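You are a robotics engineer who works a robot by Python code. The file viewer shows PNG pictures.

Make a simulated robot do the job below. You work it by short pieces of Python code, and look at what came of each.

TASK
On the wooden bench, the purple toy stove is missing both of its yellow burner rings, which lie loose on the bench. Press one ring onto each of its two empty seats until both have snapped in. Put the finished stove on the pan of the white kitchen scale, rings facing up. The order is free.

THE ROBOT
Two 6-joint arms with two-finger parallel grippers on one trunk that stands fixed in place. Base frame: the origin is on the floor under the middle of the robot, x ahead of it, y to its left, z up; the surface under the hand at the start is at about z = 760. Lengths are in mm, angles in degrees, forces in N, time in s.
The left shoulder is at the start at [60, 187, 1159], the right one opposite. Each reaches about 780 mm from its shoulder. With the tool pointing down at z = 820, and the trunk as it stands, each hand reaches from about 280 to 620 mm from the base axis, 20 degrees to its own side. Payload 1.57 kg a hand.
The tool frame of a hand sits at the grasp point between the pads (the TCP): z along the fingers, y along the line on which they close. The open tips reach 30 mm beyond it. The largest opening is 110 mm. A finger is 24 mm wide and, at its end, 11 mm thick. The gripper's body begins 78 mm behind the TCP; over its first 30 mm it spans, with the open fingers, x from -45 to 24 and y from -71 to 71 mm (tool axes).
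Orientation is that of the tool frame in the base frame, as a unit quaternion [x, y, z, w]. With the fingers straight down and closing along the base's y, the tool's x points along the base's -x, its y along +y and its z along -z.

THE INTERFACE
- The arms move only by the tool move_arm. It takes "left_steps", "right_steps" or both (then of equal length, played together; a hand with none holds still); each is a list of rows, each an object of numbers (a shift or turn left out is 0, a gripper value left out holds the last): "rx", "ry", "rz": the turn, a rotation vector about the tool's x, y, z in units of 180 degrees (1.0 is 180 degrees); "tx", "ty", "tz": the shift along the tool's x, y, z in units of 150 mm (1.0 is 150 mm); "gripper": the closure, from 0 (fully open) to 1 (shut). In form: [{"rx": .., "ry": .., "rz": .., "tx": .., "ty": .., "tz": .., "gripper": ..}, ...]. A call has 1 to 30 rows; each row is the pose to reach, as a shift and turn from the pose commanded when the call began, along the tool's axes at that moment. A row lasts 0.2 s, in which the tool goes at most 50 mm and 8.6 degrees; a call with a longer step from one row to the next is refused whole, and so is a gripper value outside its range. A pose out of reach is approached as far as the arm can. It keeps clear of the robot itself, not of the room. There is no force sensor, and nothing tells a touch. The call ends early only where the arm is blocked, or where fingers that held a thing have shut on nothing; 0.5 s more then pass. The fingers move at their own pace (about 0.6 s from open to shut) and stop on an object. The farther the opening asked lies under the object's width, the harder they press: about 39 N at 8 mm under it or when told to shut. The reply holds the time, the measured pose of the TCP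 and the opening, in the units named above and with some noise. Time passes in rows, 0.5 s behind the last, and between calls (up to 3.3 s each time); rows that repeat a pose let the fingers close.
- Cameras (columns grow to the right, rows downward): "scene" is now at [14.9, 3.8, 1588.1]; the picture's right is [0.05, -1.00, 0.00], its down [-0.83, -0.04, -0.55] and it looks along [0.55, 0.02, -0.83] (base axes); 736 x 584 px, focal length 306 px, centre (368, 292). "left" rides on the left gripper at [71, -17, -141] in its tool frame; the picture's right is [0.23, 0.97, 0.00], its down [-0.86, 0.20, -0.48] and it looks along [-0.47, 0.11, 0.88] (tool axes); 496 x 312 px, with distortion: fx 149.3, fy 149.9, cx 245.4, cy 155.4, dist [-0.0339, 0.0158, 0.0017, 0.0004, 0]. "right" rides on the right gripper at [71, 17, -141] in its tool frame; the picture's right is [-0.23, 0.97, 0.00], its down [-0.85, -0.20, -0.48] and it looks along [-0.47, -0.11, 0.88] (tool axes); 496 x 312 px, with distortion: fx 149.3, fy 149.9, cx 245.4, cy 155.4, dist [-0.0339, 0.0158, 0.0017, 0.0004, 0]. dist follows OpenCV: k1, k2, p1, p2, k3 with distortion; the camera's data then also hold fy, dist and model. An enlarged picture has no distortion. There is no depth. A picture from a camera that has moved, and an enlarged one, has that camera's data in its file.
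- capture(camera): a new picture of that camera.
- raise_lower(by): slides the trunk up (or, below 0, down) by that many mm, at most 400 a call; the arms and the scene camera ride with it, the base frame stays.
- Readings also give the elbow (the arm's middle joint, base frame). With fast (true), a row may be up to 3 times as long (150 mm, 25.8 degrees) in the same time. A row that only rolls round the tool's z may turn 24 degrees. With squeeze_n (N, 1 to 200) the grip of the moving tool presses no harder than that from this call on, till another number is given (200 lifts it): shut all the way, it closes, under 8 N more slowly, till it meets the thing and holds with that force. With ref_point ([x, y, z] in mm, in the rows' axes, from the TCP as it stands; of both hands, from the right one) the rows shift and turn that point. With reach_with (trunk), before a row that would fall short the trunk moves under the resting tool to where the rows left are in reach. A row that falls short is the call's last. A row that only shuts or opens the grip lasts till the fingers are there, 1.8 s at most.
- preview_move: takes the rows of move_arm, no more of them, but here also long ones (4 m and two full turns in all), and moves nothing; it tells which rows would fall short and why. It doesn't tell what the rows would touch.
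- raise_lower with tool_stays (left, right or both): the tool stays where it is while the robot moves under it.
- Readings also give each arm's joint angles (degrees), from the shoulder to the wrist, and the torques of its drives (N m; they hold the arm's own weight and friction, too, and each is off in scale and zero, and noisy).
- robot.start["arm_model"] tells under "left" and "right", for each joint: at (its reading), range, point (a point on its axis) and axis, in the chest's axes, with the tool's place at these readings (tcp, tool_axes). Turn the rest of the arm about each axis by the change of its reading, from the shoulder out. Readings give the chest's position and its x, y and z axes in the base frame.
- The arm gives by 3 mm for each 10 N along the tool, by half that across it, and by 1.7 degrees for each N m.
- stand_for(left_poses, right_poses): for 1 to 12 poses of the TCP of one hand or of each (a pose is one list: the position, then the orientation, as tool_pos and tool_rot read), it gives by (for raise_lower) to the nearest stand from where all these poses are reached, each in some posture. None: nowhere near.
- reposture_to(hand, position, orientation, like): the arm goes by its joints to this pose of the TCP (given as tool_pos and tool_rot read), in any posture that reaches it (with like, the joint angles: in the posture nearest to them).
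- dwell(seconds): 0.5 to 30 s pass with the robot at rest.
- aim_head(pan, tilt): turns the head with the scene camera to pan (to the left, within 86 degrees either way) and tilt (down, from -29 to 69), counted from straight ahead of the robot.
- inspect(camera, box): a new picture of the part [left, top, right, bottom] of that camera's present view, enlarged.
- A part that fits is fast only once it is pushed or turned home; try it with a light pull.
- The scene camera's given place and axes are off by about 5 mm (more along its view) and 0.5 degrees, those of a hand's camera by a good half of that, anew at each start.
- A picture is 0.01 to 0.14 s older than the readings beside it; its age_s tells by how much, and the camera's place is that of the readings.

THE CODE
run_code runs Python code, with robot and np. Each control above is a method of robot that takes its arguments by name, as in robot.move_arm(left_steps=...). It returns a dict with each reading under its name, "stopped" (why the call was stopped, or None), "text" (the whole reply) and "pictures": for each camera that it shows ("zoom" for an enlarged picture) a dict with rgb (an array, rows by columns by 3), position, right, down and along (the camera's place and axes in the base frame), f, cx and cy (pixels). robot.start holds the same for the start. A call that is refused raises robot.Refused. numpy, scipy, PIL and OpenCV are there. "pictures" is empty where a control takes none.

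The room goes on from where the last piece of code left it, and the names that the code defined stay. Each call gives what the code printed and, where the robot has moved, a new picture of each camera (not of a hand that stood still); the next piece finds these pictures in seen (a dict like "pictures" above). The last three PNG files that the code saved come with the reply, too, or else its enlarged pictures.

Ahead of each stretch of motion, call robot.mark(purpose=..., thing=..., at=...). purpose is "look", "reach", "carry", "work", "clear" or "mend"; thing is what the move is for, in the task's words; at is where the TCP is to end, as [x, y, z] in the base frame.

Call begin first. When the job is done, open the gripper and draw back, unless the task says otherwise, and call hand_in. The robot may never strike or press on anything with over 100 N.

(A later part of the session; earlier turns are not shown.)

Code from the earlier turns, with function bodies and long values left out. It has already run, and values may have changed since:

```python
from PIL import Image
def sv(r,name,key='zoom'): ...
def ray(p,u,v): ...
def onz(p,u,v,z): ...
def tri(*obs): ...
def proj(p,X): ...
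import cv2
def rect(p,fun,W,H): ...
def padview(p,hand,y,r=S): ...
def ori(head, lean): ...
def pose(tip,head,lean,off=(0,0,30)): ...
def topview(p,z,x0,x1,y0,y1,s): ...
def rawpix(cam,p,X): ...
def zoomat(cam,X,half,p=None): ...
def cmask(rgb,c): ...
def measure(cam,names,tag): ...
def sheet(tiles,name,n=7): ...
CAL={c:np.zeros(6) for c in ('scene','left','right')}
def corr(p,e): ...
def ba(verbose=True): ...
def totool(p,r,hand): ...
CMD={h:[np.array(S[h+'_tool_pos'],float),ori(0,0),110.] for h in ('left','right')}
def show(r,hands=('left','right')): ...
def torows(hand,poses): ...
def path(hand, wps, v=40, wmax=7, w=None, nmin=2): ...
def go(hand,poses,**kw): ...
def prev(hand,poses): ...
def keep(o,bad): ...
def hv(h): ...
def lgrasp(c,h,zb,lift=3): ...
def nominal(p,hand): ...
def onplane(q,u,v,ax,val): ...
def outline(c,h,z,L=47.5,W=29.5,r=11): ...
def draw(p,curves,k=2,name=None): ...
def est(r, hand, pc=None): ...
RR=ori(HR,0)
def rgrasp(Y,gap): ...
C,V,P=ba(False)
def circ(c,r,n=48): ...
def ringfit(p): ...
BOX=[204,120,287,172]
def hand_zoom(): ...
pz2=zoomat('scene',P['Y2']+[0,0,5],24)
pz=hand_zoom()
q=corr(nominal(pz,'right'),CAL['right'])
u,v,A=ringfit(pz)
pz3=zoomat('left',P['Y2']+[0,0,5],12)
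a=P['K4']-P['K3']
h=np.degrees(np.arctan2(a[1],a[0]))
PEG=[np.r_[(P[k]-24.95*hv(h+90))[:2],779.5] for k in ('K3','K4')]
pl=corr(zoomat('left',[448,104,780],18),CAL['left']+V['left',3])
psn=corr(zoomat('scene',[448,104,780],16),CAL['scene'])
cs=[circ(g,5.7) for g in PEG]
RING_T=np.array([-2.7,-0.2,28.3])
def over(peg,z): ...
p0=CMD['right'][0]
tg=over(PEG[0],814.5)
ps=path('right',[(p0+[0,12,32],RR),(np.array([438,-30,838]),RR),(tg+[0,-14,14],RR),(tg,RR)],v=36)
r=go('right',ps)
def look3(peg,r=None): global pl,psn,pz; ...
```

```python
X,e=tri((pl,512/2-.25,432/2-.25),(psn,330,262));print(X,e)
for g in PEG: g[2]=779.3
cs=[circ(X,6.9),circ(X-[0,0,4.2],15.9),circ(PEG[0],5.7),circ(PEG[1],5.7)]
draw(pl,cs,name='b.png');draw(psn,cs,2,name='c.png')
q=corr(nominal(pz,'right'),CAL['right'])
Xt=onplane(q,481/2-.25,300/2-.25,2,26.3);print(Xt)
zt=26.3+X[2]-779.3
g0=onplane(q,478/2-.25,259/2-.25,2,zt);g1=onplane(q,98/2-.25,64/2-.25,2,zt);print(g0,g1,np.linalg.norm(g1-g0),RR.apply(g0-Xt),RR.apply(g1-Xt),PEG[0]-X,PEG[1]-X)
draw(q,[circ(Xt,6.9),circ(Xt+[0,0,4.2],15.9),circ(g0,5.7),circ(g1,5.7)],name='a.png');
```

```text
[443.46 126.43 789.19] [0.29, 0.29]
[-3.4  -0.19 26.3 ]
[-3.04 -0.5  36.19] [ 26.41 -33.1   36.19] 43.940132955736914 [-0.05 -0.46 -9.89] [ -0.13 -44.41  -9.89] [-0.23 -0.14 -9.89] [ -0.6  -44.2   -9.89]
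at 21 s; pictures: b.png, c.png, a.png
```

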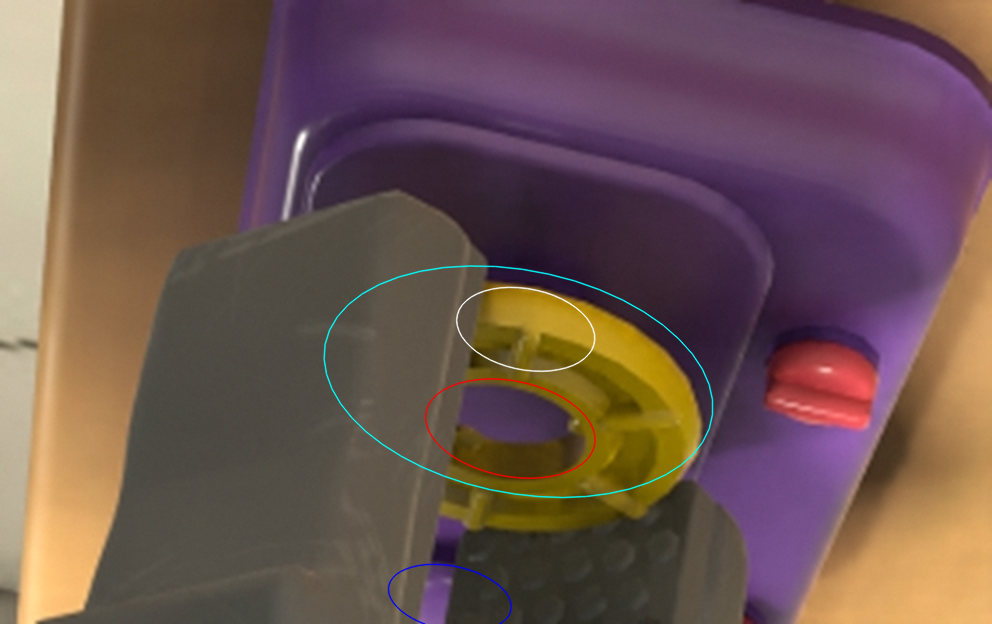

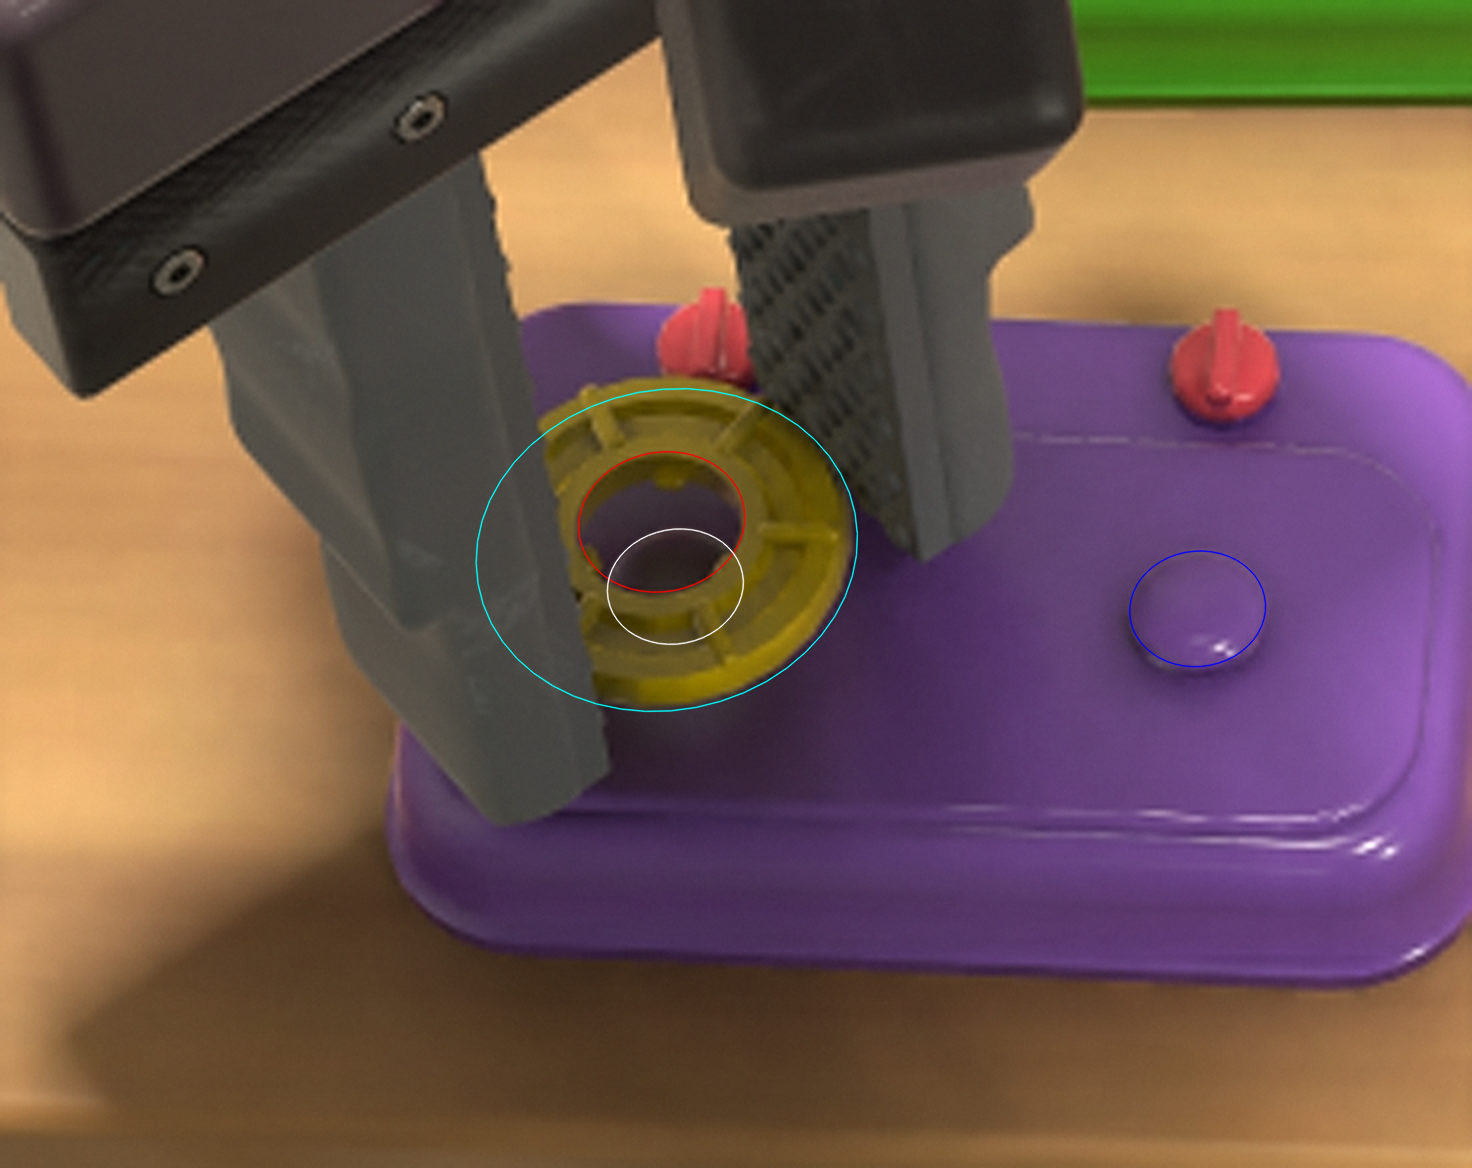

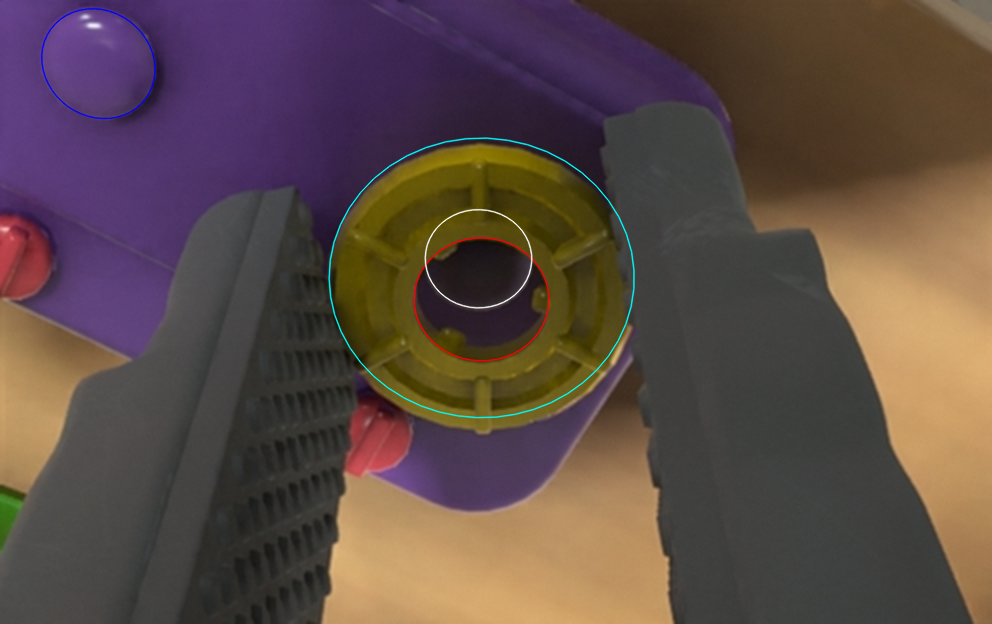

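```python
robot.mark(purpose='work',thing='yellow burner ring',at=[float(x) for x in over(PEG[0],807)])
p0=CMD['right'][0]
r=go('right',[(p0+[-0.1,-0.2,-3.5],RR,None),(p0+[-0.1,-0.2,-6],RR,None)])
look3(PEG[0],r)
def seated(peg): return [circ(np.r_[peg[:2],780.7],6.9),circ(np.r_[peg[:2],776.6],15.3)]
draw(pl,seated(PEG[0]),name='b.png');draw(psn,seated(PEG[0]),1,name='c.png');
```

```text
t 22.1 stopped None chest [2.0, 1.0, 1057.7]
right pos [440.2, 126.0, 809.3] err [-0.79  1.56  0.8 ] roterr [ 0.15 -0.07 -0.16] w 29.7
   q [-39.4, 60.3, 0.0, 64.6, 0.1, 54.9, -2.5] tau [-0.43, -15.19, 0.05, -4.52, 0.02, 0.07, -0.02]
est [440.1  124.99 809.08] ring [442.26 126.66 780.78]
ring px 239.6 143.0 16140.0 [-2.78 -0.2  28.3 ]
at 22 s; pictures: scene, right, a.png, b.png, c.png
```

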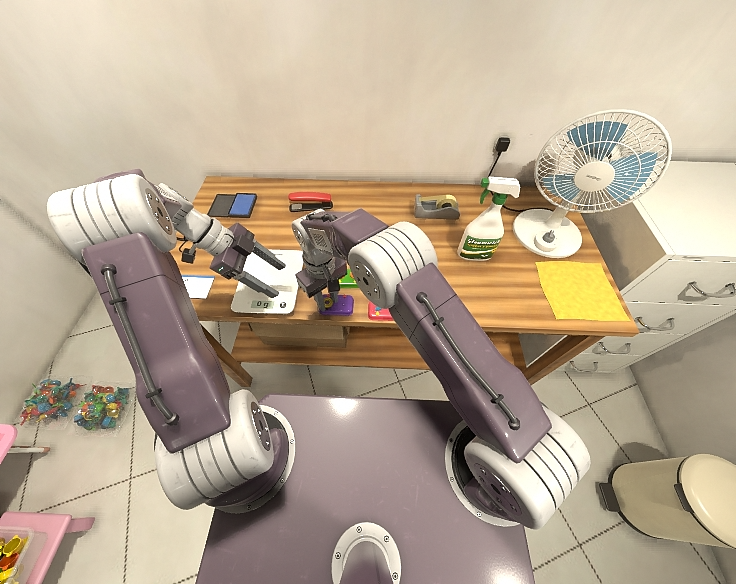

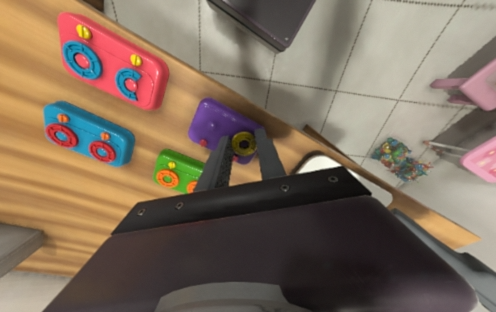

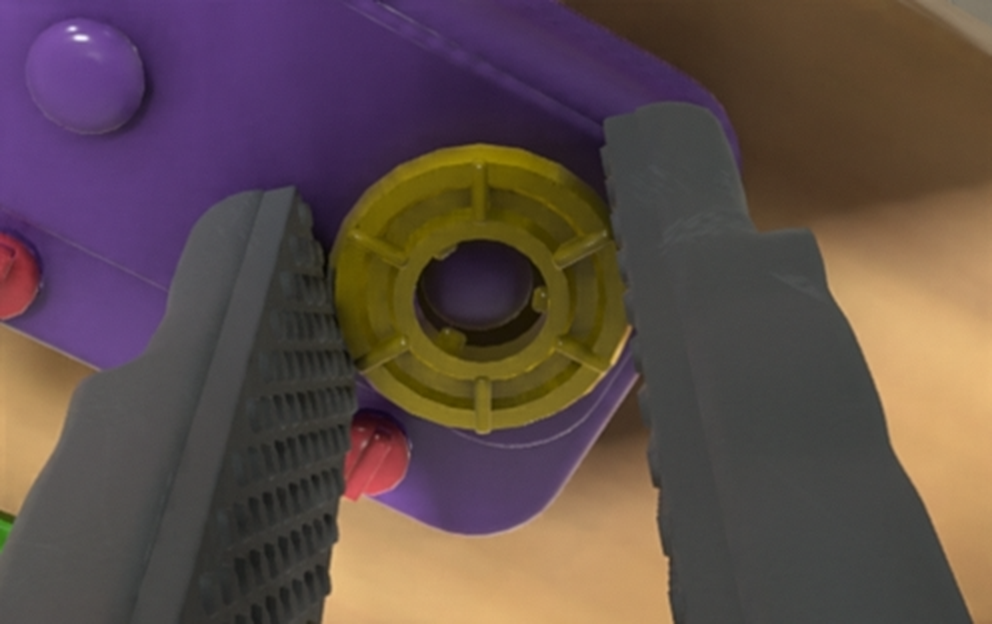

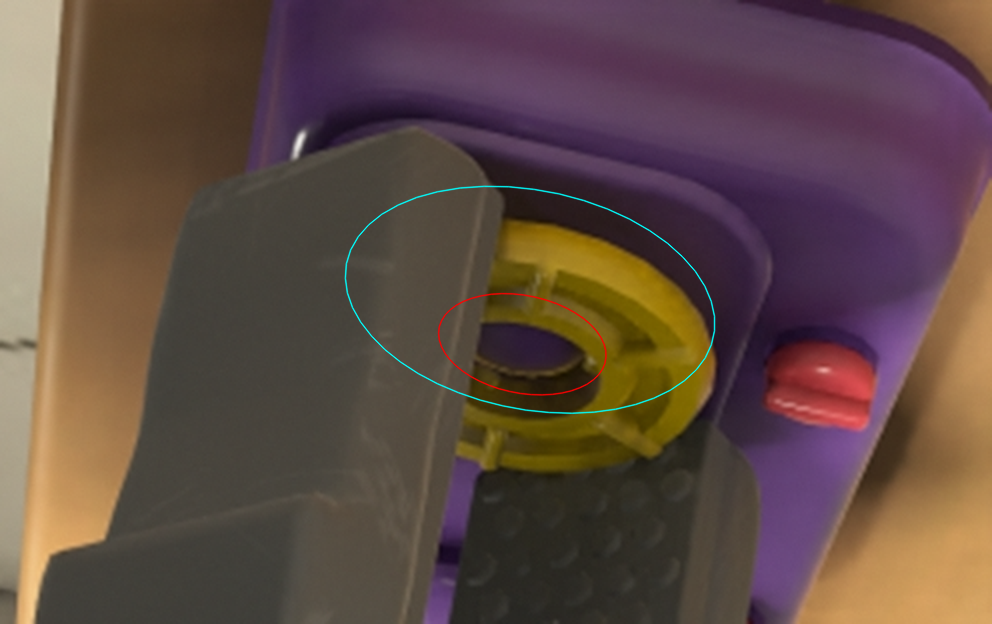

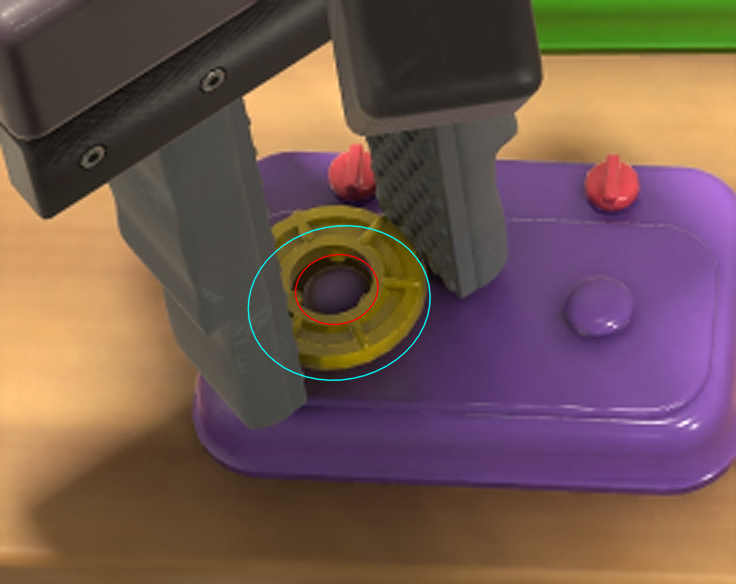

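```python
p0=CMD['right'][0].copy();PTOUCH=p0.copy()
r=go('right',[(p0+[0,-0.15,-d],RR,None) for d in (2.5,5,7.5,10.5)])
look3(PEG[0],r)
draw(pl,seated(PEG[0]),name='b.png');draw(psn,seated(PEG[0]),1,name='c.png');
```

```text
t 23.1 stopped None chest [-0.7, -0.6, 1058.6]
right pos [440.6, 125.4, 806.8] err [-0.39  1.11  8.8 ] roterr [ 0.23 -0.28 -0.16] w 29.7
   q [-39.3, 60.9, 0.0, 64.4, 0.0, 54.5, -2.5] tau [-0.05, -5.33, 0.08, -1.47, 0.11, -0.38, 0.03]
est [439.78 125.45 807.23] ring [442.03 127.19 778.94]
ring px 239.5 143.2 16123.0 [-2.8  -0.22 28.3 ]
at 23 s; pictures: scene, right, a.png, b.png, c.png
```

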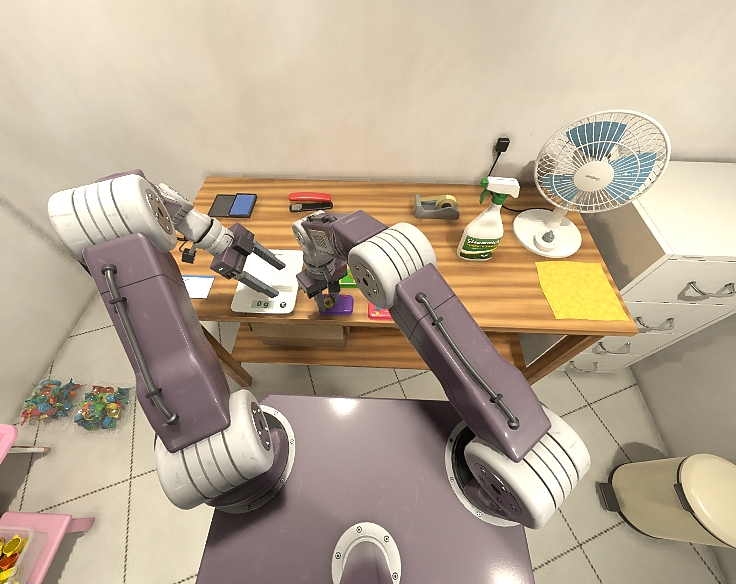

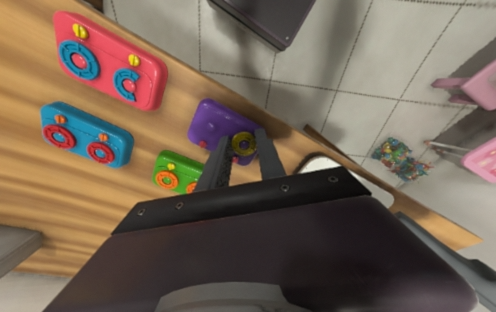

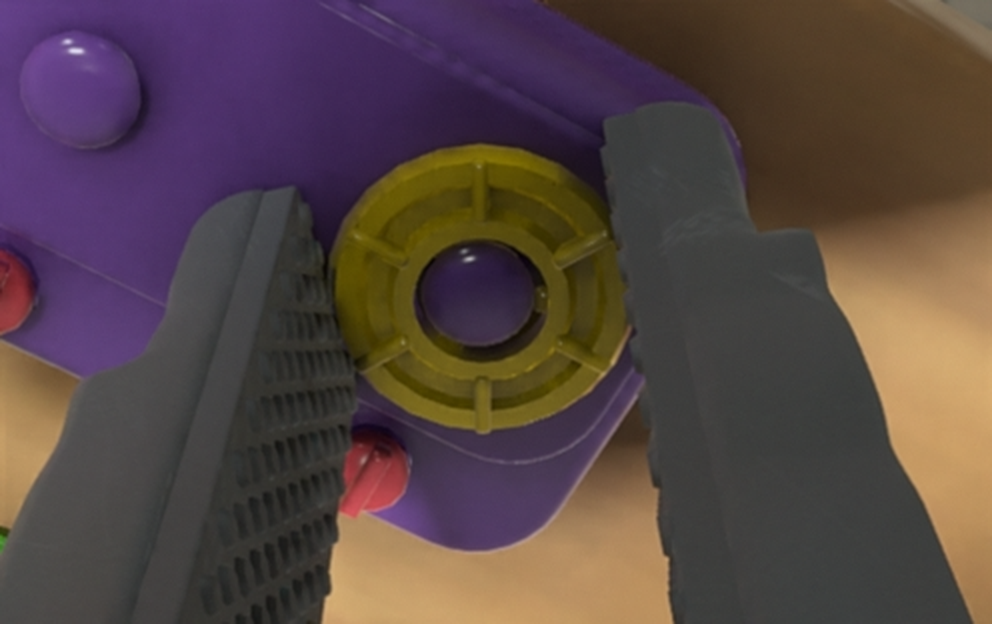

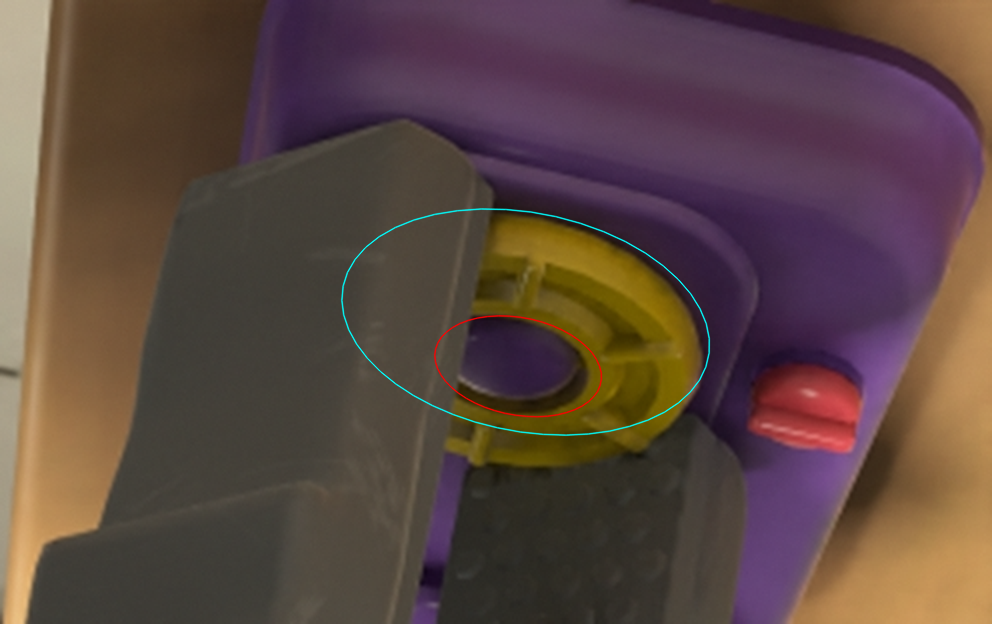

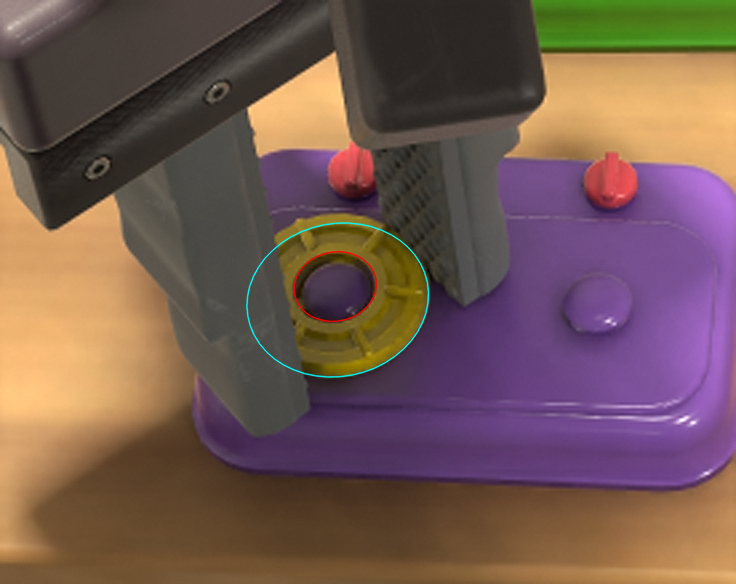

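```python
r=go('right',[(PTOUCH+[0,-0.15,d],RR,None) for d in (-4,0,3)])
look3(PEG[0],r)
draw(pl,seated(PEG[0]),name='b.png');draw(psn,[circ(g,5.7) for g in PEG],1,name='c.png');
```

```text
t 24.0 stopped None chest [1.8, 1.5, 1057.7]
right pos [439.1, 124.4, 813.0] err [-1.89  0.11  1.5 ] roterr [ 0.15 -0.07 -0.16] w 29.7
   q [-39.4, 59.7, 0.0, 65.2, 0.1, 54.9, -2.5] tau [-0.4, -14.6, -0.01, -5.04, 0.0, 0.17, 0.02]
est [439.29 124.59 813.08] ring [441.43 126.3  784.78]
ring px 239.7 143.0 16143.0 [-2.78 -0.19 28.3 ]
at 24 s; pictures: scene, right, a.png, b.png, c.png
```

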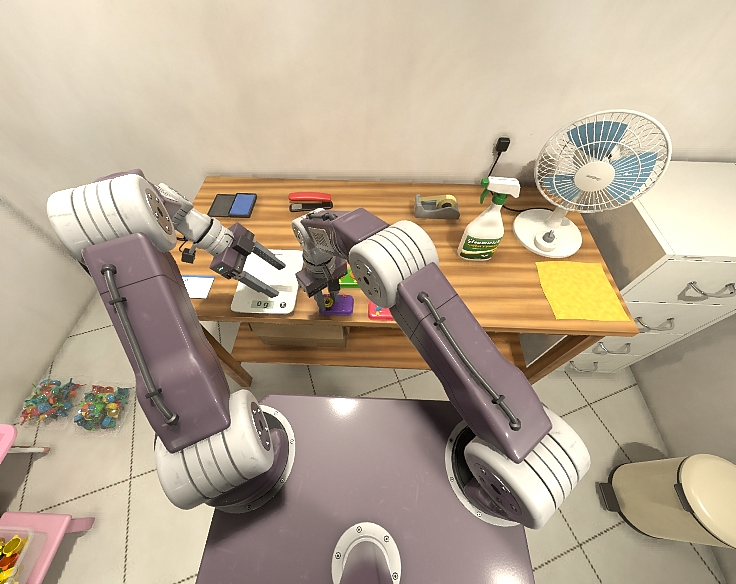

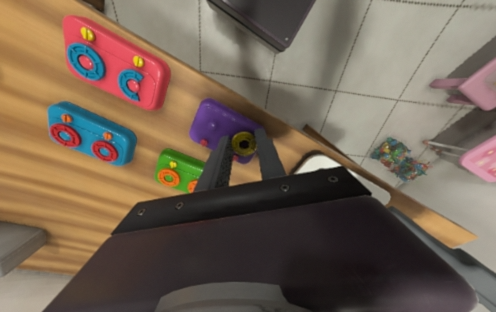

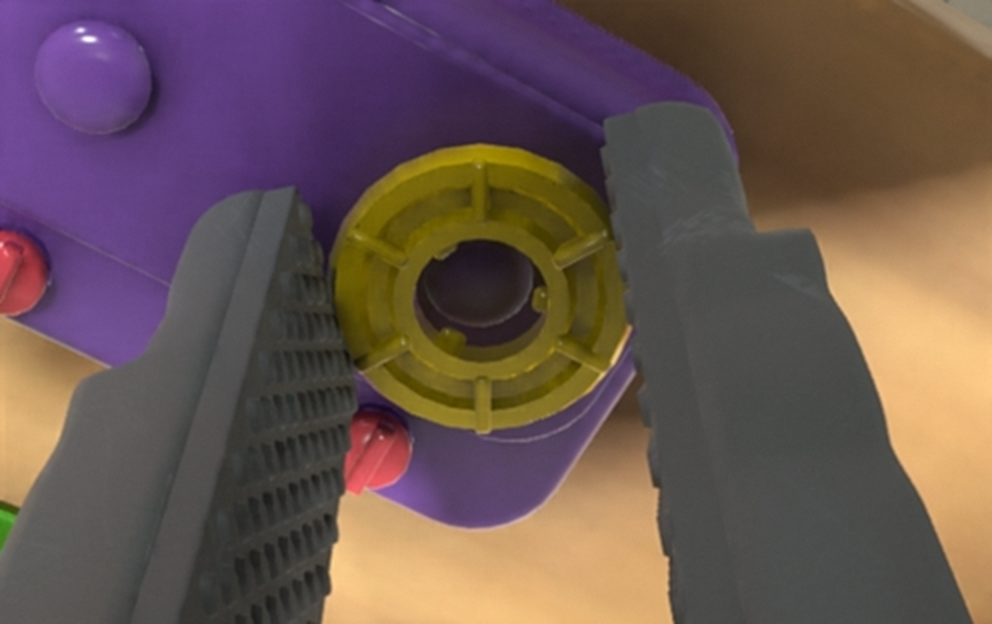

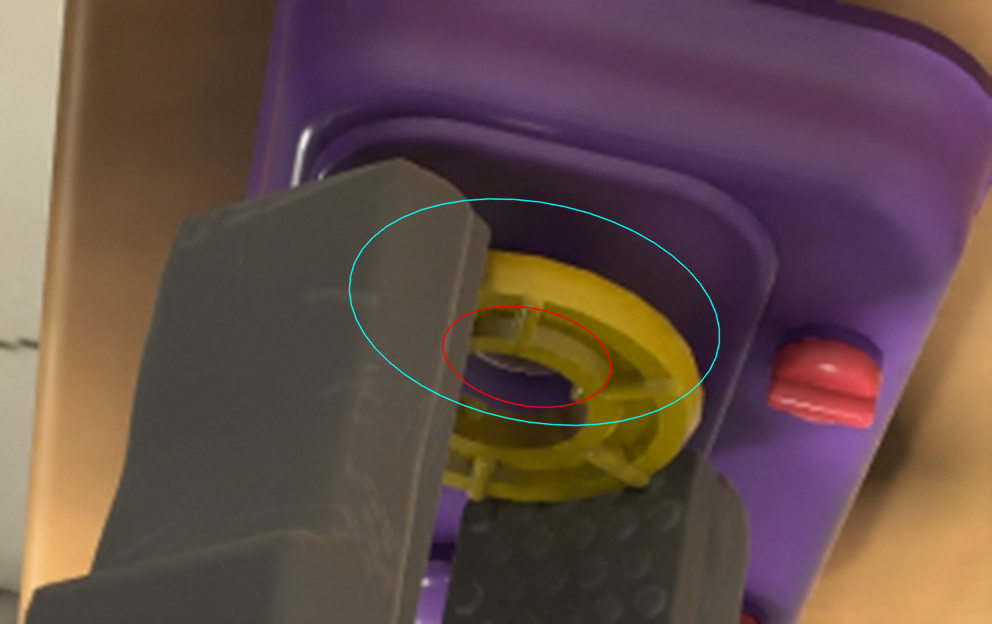

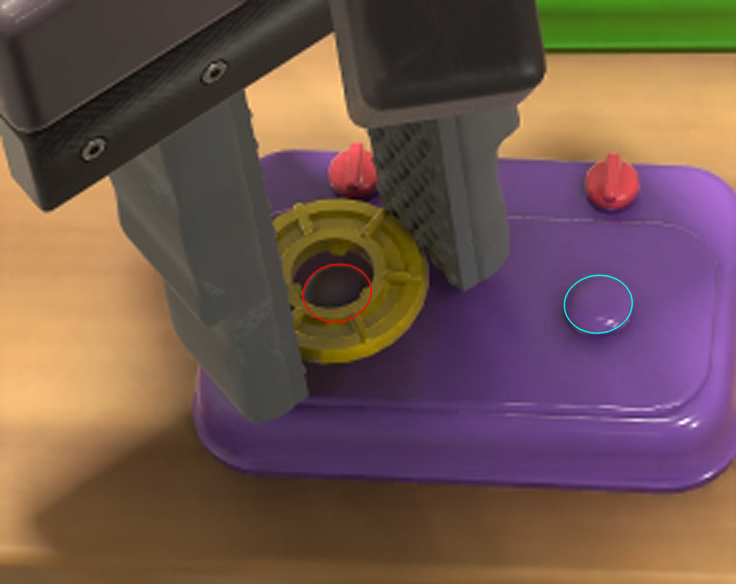

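```python
X,e=tri((pl,514/2-.25,404/2-.25),(psn,331,273));print(X,e)
q=corr(nominal(pz,'right'),CAL['right'])
for ztop in (786,786.7):
    zt=26.3+ztop-779.3
    g0=onplane(q,478/2-.25,276/2-.25,2,zt);g1=onplane(q,93/2-.25,76/2-.25,2,zt);print(RR.apply(g0-Xt),RR.apply(g1-Xt))
# fingertip corner against the ring, from scene and hand camera
c=onplane(q,294/2-.25,187/2-.25,2,30);print(c)
for zc in (29,30,31):
    c=onplane(q,294/2-.25,187/2-.25,2,zc);print(zc,proj(psn,X+RR.apply(c-Xt))-proj(psn,X)+[331,273])
def fingers(w,z=30):
    return [X+RR.apply(np.array([[-12,s*w/2,z],[12,s*w/2,z],[12,s*(w/2+11),z],[-12,s*(w/2+11),z]])-Xt) for s in (-1,1)]
draw(pl,fingers(29.7)+[circ(X-[0,0,4.1],15.3)],3,name='b.png');draw(psn,fingers(29.7)+[circ(X-[0,0,4.1],15.3)],2,name='c.png');
```

```text
[442.99 126.61 785.7 ] [0.1, 0.1]
[ 0.43 -0.17 -6.7 ] [  0.03 -44.2   -6.7 ]
[ 0.71 -0.02 -7.4 ] [  0.3  -44.24  -7.4 ]
[ 11.4  -16.18  30.  ]
29 [462.41 289.63]
30 [462.63 290.74]
31 [462.86 291.85]
at 24 s; pictures: b.png, c.png
```

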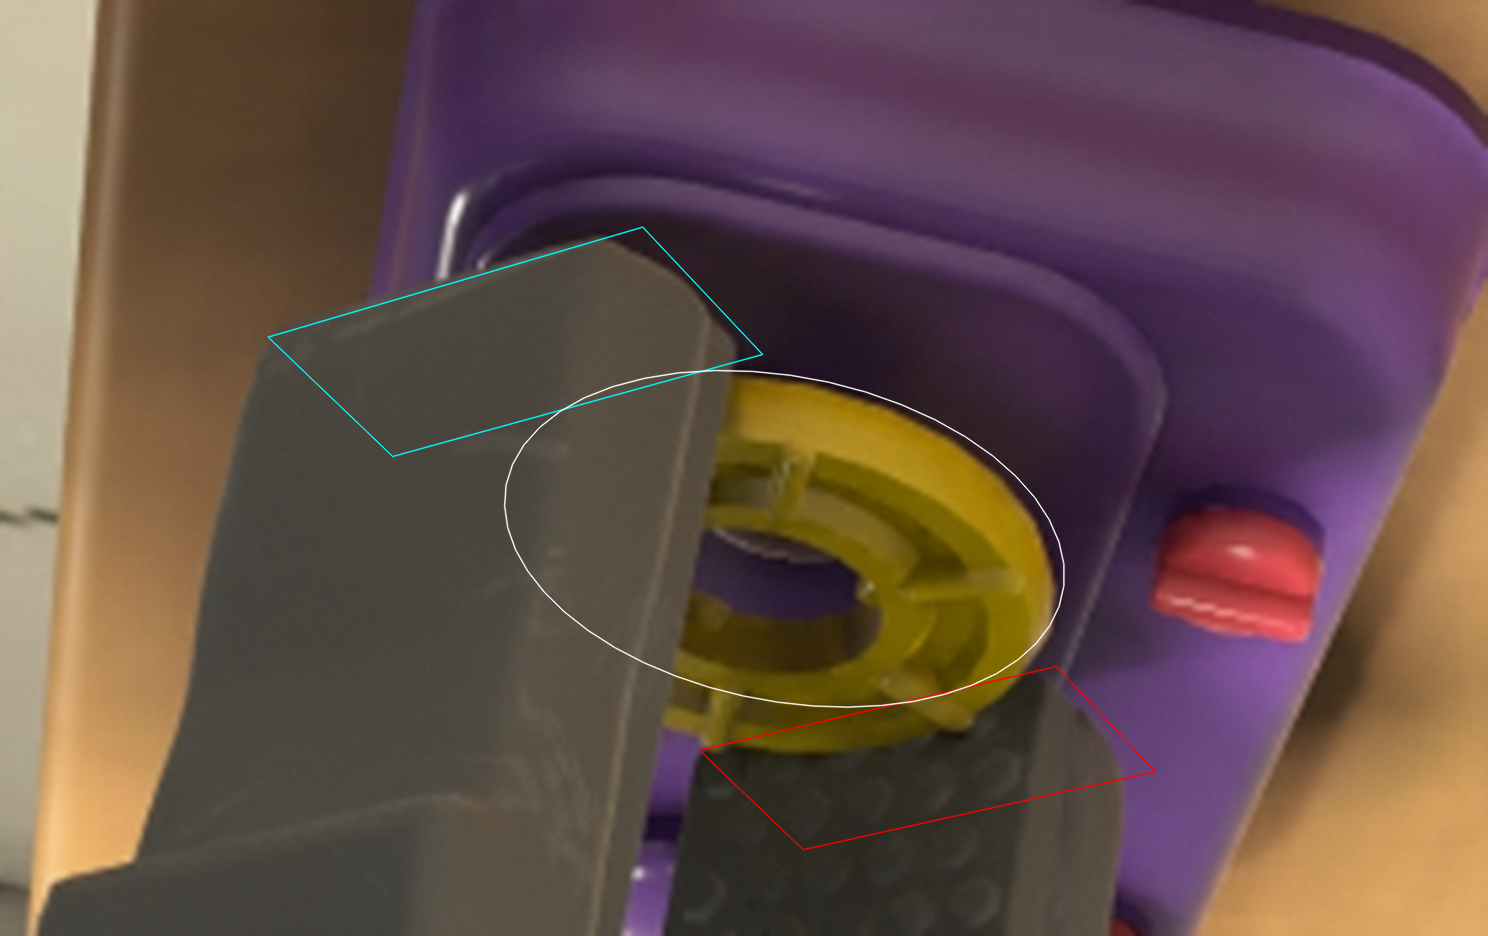

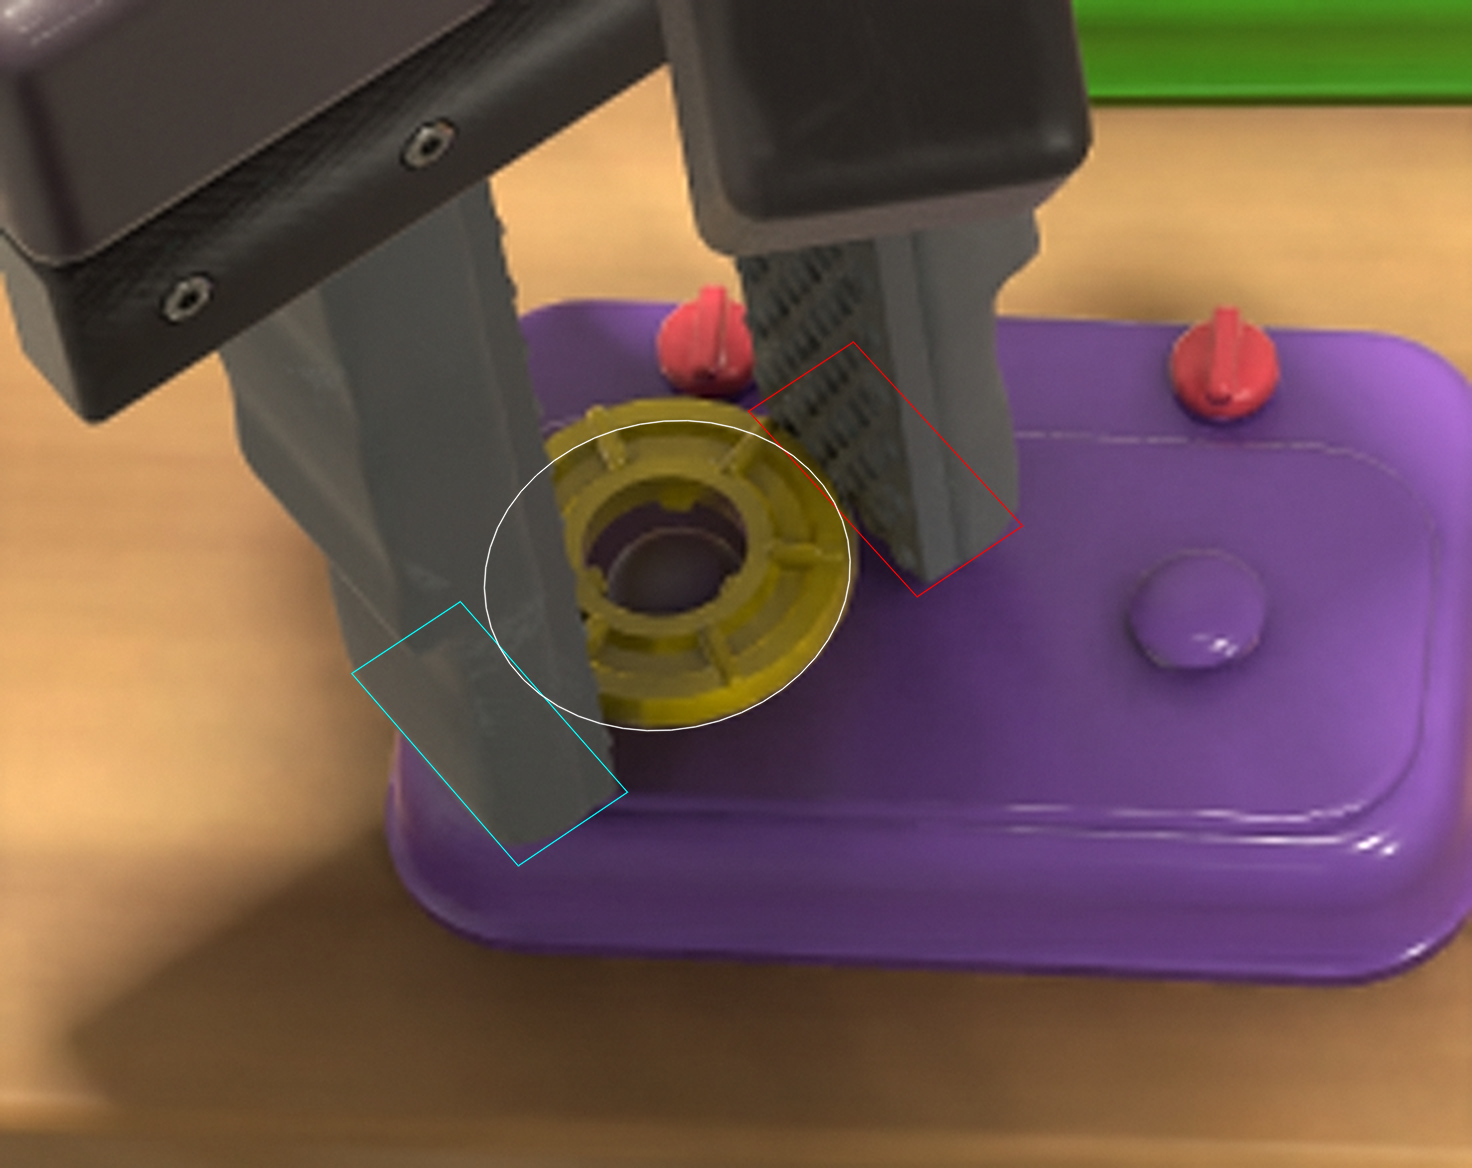

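```python
robot.mark(purpose='mend',thing='yellow burner ring',at=[float(x) for x in PTOUCH+[0,0,-1]])
r=go('right',[(PTOUCH+[0.1,-0.2,1],RR,None),(PTOUCH+[0.1,-0.2,-1],RR,None),(PTOUCH+[0.1,-0.2,-1],RR,36)])
look3(PEG[0],r)
SAVE={'rel':(pz,pl,psn)}
```

```text
t 24.9 stopped None chest [2.0, 1.6, 1057.8]
right pos [440.9, 123.6, 809.2] err [-0.19 -0.64  1.7 ] roterr [ 0.07  0.15 -0.06] w 36.1
   q [-39.3, 60.5, 0.0, 64.4, 0.1, 55.1, -2.6] tau [-0.22, -15.45, 0.26, -4.63, 0.01, 0.03, 0.04]
est [440.51 124.03 808.82] ring [442.58 125.7  780.52]
ring px 241.6 137.2 15800.5 [-1.59  0.49 28.3 ]
at 25 s; pictures: scene, right, a.png, b.png, c.png
```

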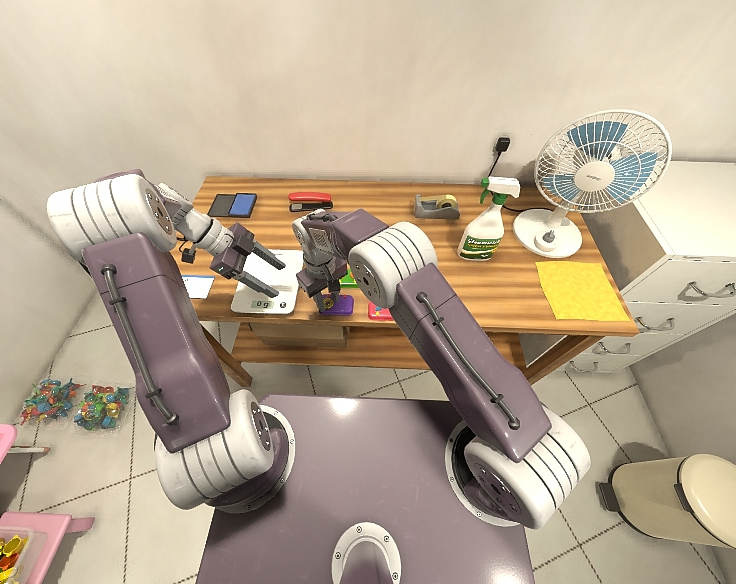

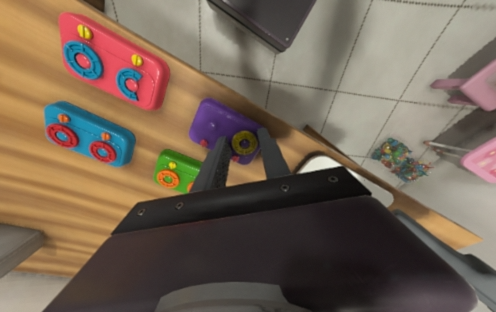

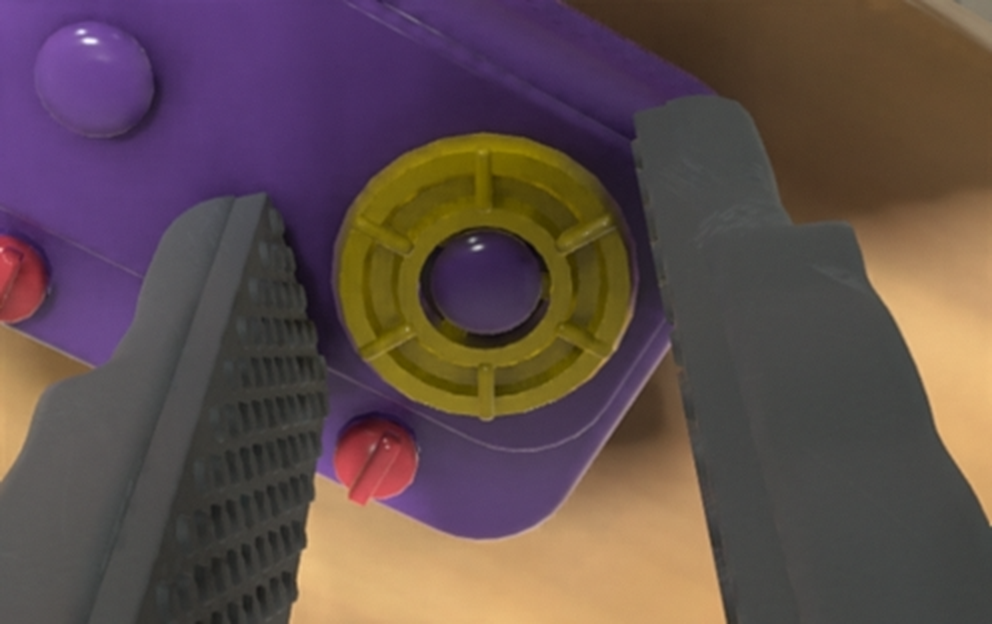

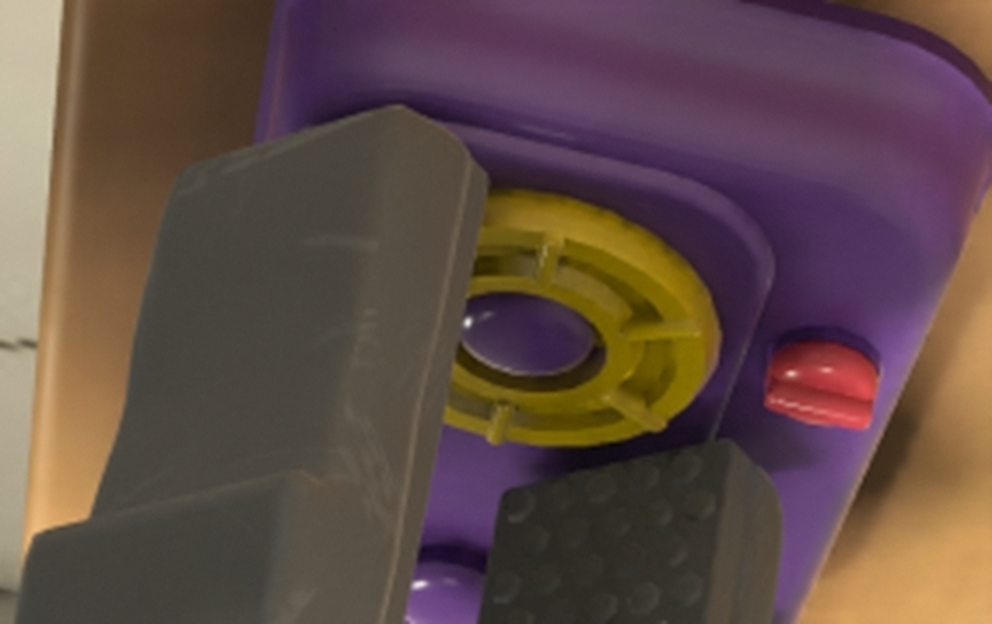

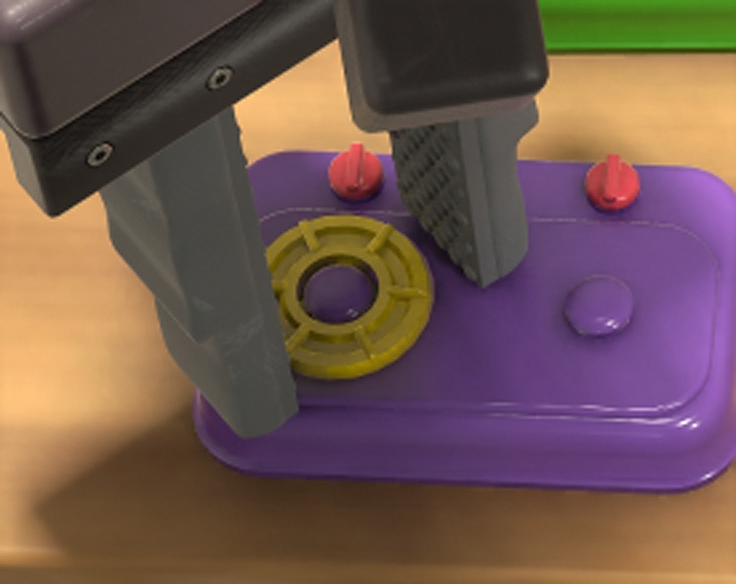

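```python
PS=PTOUCH+[-0.1,0,-1.7]
robot.mark(purpose='work',thing='yellow burner ring',at=[float(x) for x in PS])
r=go('right',[(PS,RR,None),(PS,RR,21)])
look3(PEG[0],r);SAVE['grip']=(pz,pl,psn)
r=go('right',[(PS+[0,0,-d],RR,None) for d in (3,7,11,14)])
look3(PEG[0],r);SAVE['press']=(pz,pl,psn)
```

```text
t 25.6 stopped None chest [2.0, 1.6, 1057.8]
right pos [439.8, 124.6, 808.5] err [-1.09  0.16  1.7 ] roterr [-0.04  0.11 -0.06] w 29.4
   q [-39.3, 60.7, 0.0, 64.4, 0.0, 55.1, -2.6] tau [0.01, -15.15, -0.21, -4.79, 0.06, 0.11, -0.01]
est [439.93 124.13 808.63] ring [441.98 125.76 780.32]
ring px 239.6 142.1 15788.5 [-2.57 -0.15 28.3 ]
t 26.6 stopped None chest [-0.5, 1.1, 1059.0]
right pos [439.9, 125.2, 805.8] err [-0.99  0.76 13.  ] roterr [-0.09 -0.4  -0.16] w 29.4
   q [-39.5, 61.4, 0.0, 63.5, -0.4, 54.9, -2.2] tau [-1.44, -0.96, 0.2, -0.17, 0.79, -0.83, -0.04]
est [439.51 125.37 806.21] ring [441.86 126.99 777.93]
ring px 239.5 142.1 15739.5 [-2.57 -0.16 28.3 ]
at 27 s; pictures: scene, right, a.png, b.png, c.png
```

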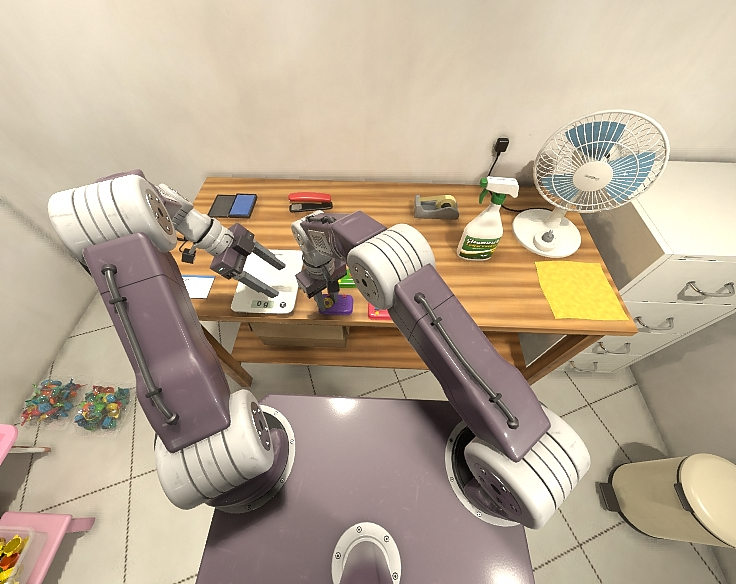

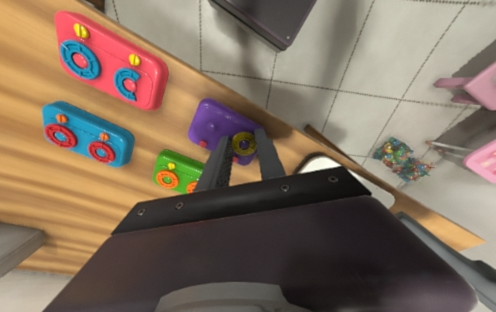

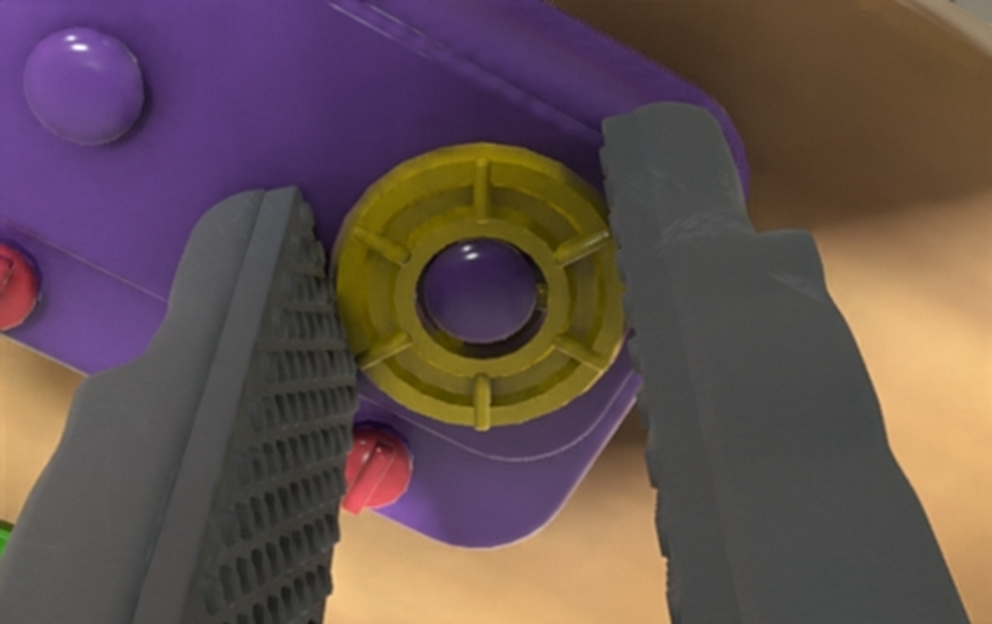

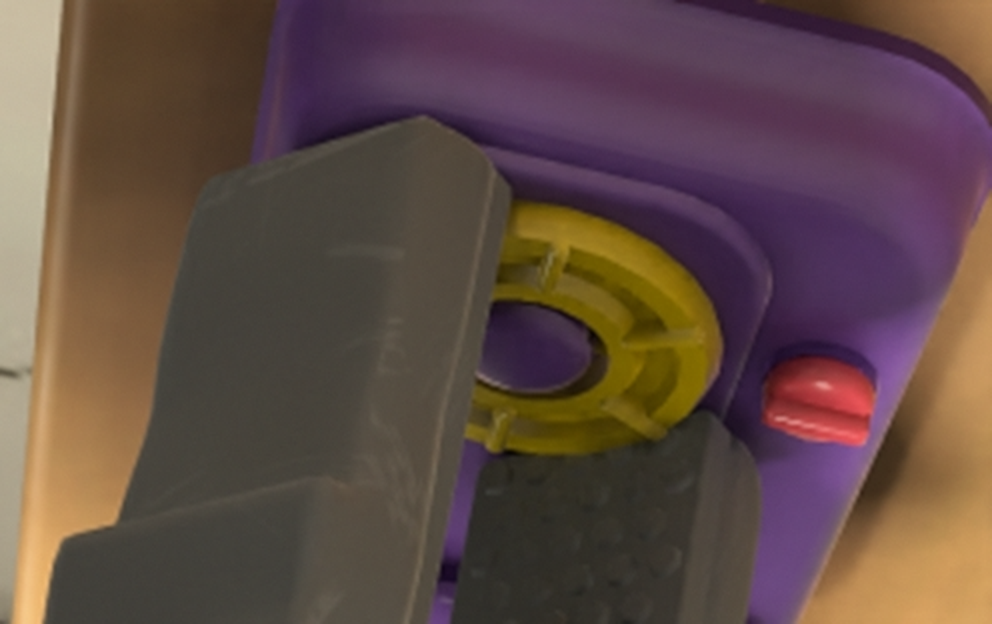

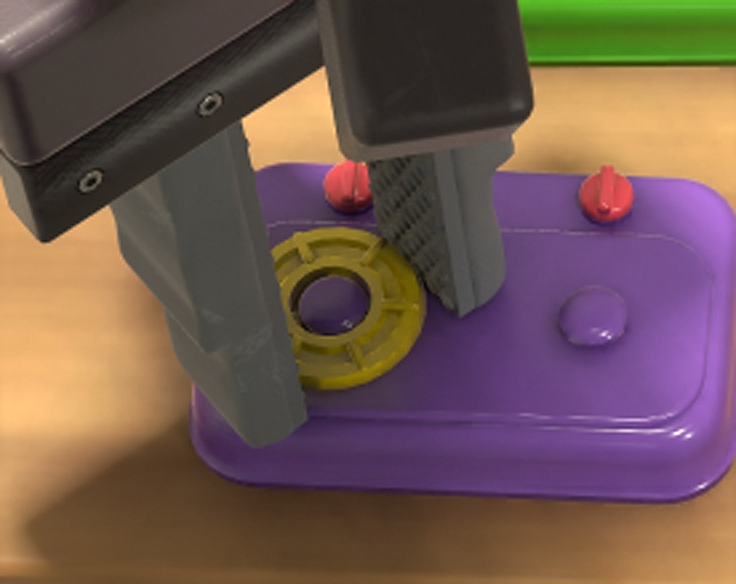

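```python
r=go('right',[(PS+[0,0,d],RR,None) for d in (-5,1,5)])
look3(PEG[0],r);SAVE['pull']=(pz,pl,psn)
```

```text
t 27.6 stopped None chest [1.8, 2.5, 1057.0]
right pos [441.2, 123.8, 813.0] err [ 0.31 -0.64  1.2 ] roterr [-0.04  0.11 -0.16] w 29.4
   q [-39.4, 60.1, 0.0, 64.2, 0.1, 55.7, -2.5] tau [-0.1, -14.4, 0.01, -5.21, 0.04, 0.19, -0.01]
est [440.86 124.41 812.79] ring [442.93 126.02 784.48]
ring px 239.8 141.8 15852.5 [-2.52 -0.1  28.3 ]
at 28 s; pictures: scene, right, a.png, b.png, c.png
```

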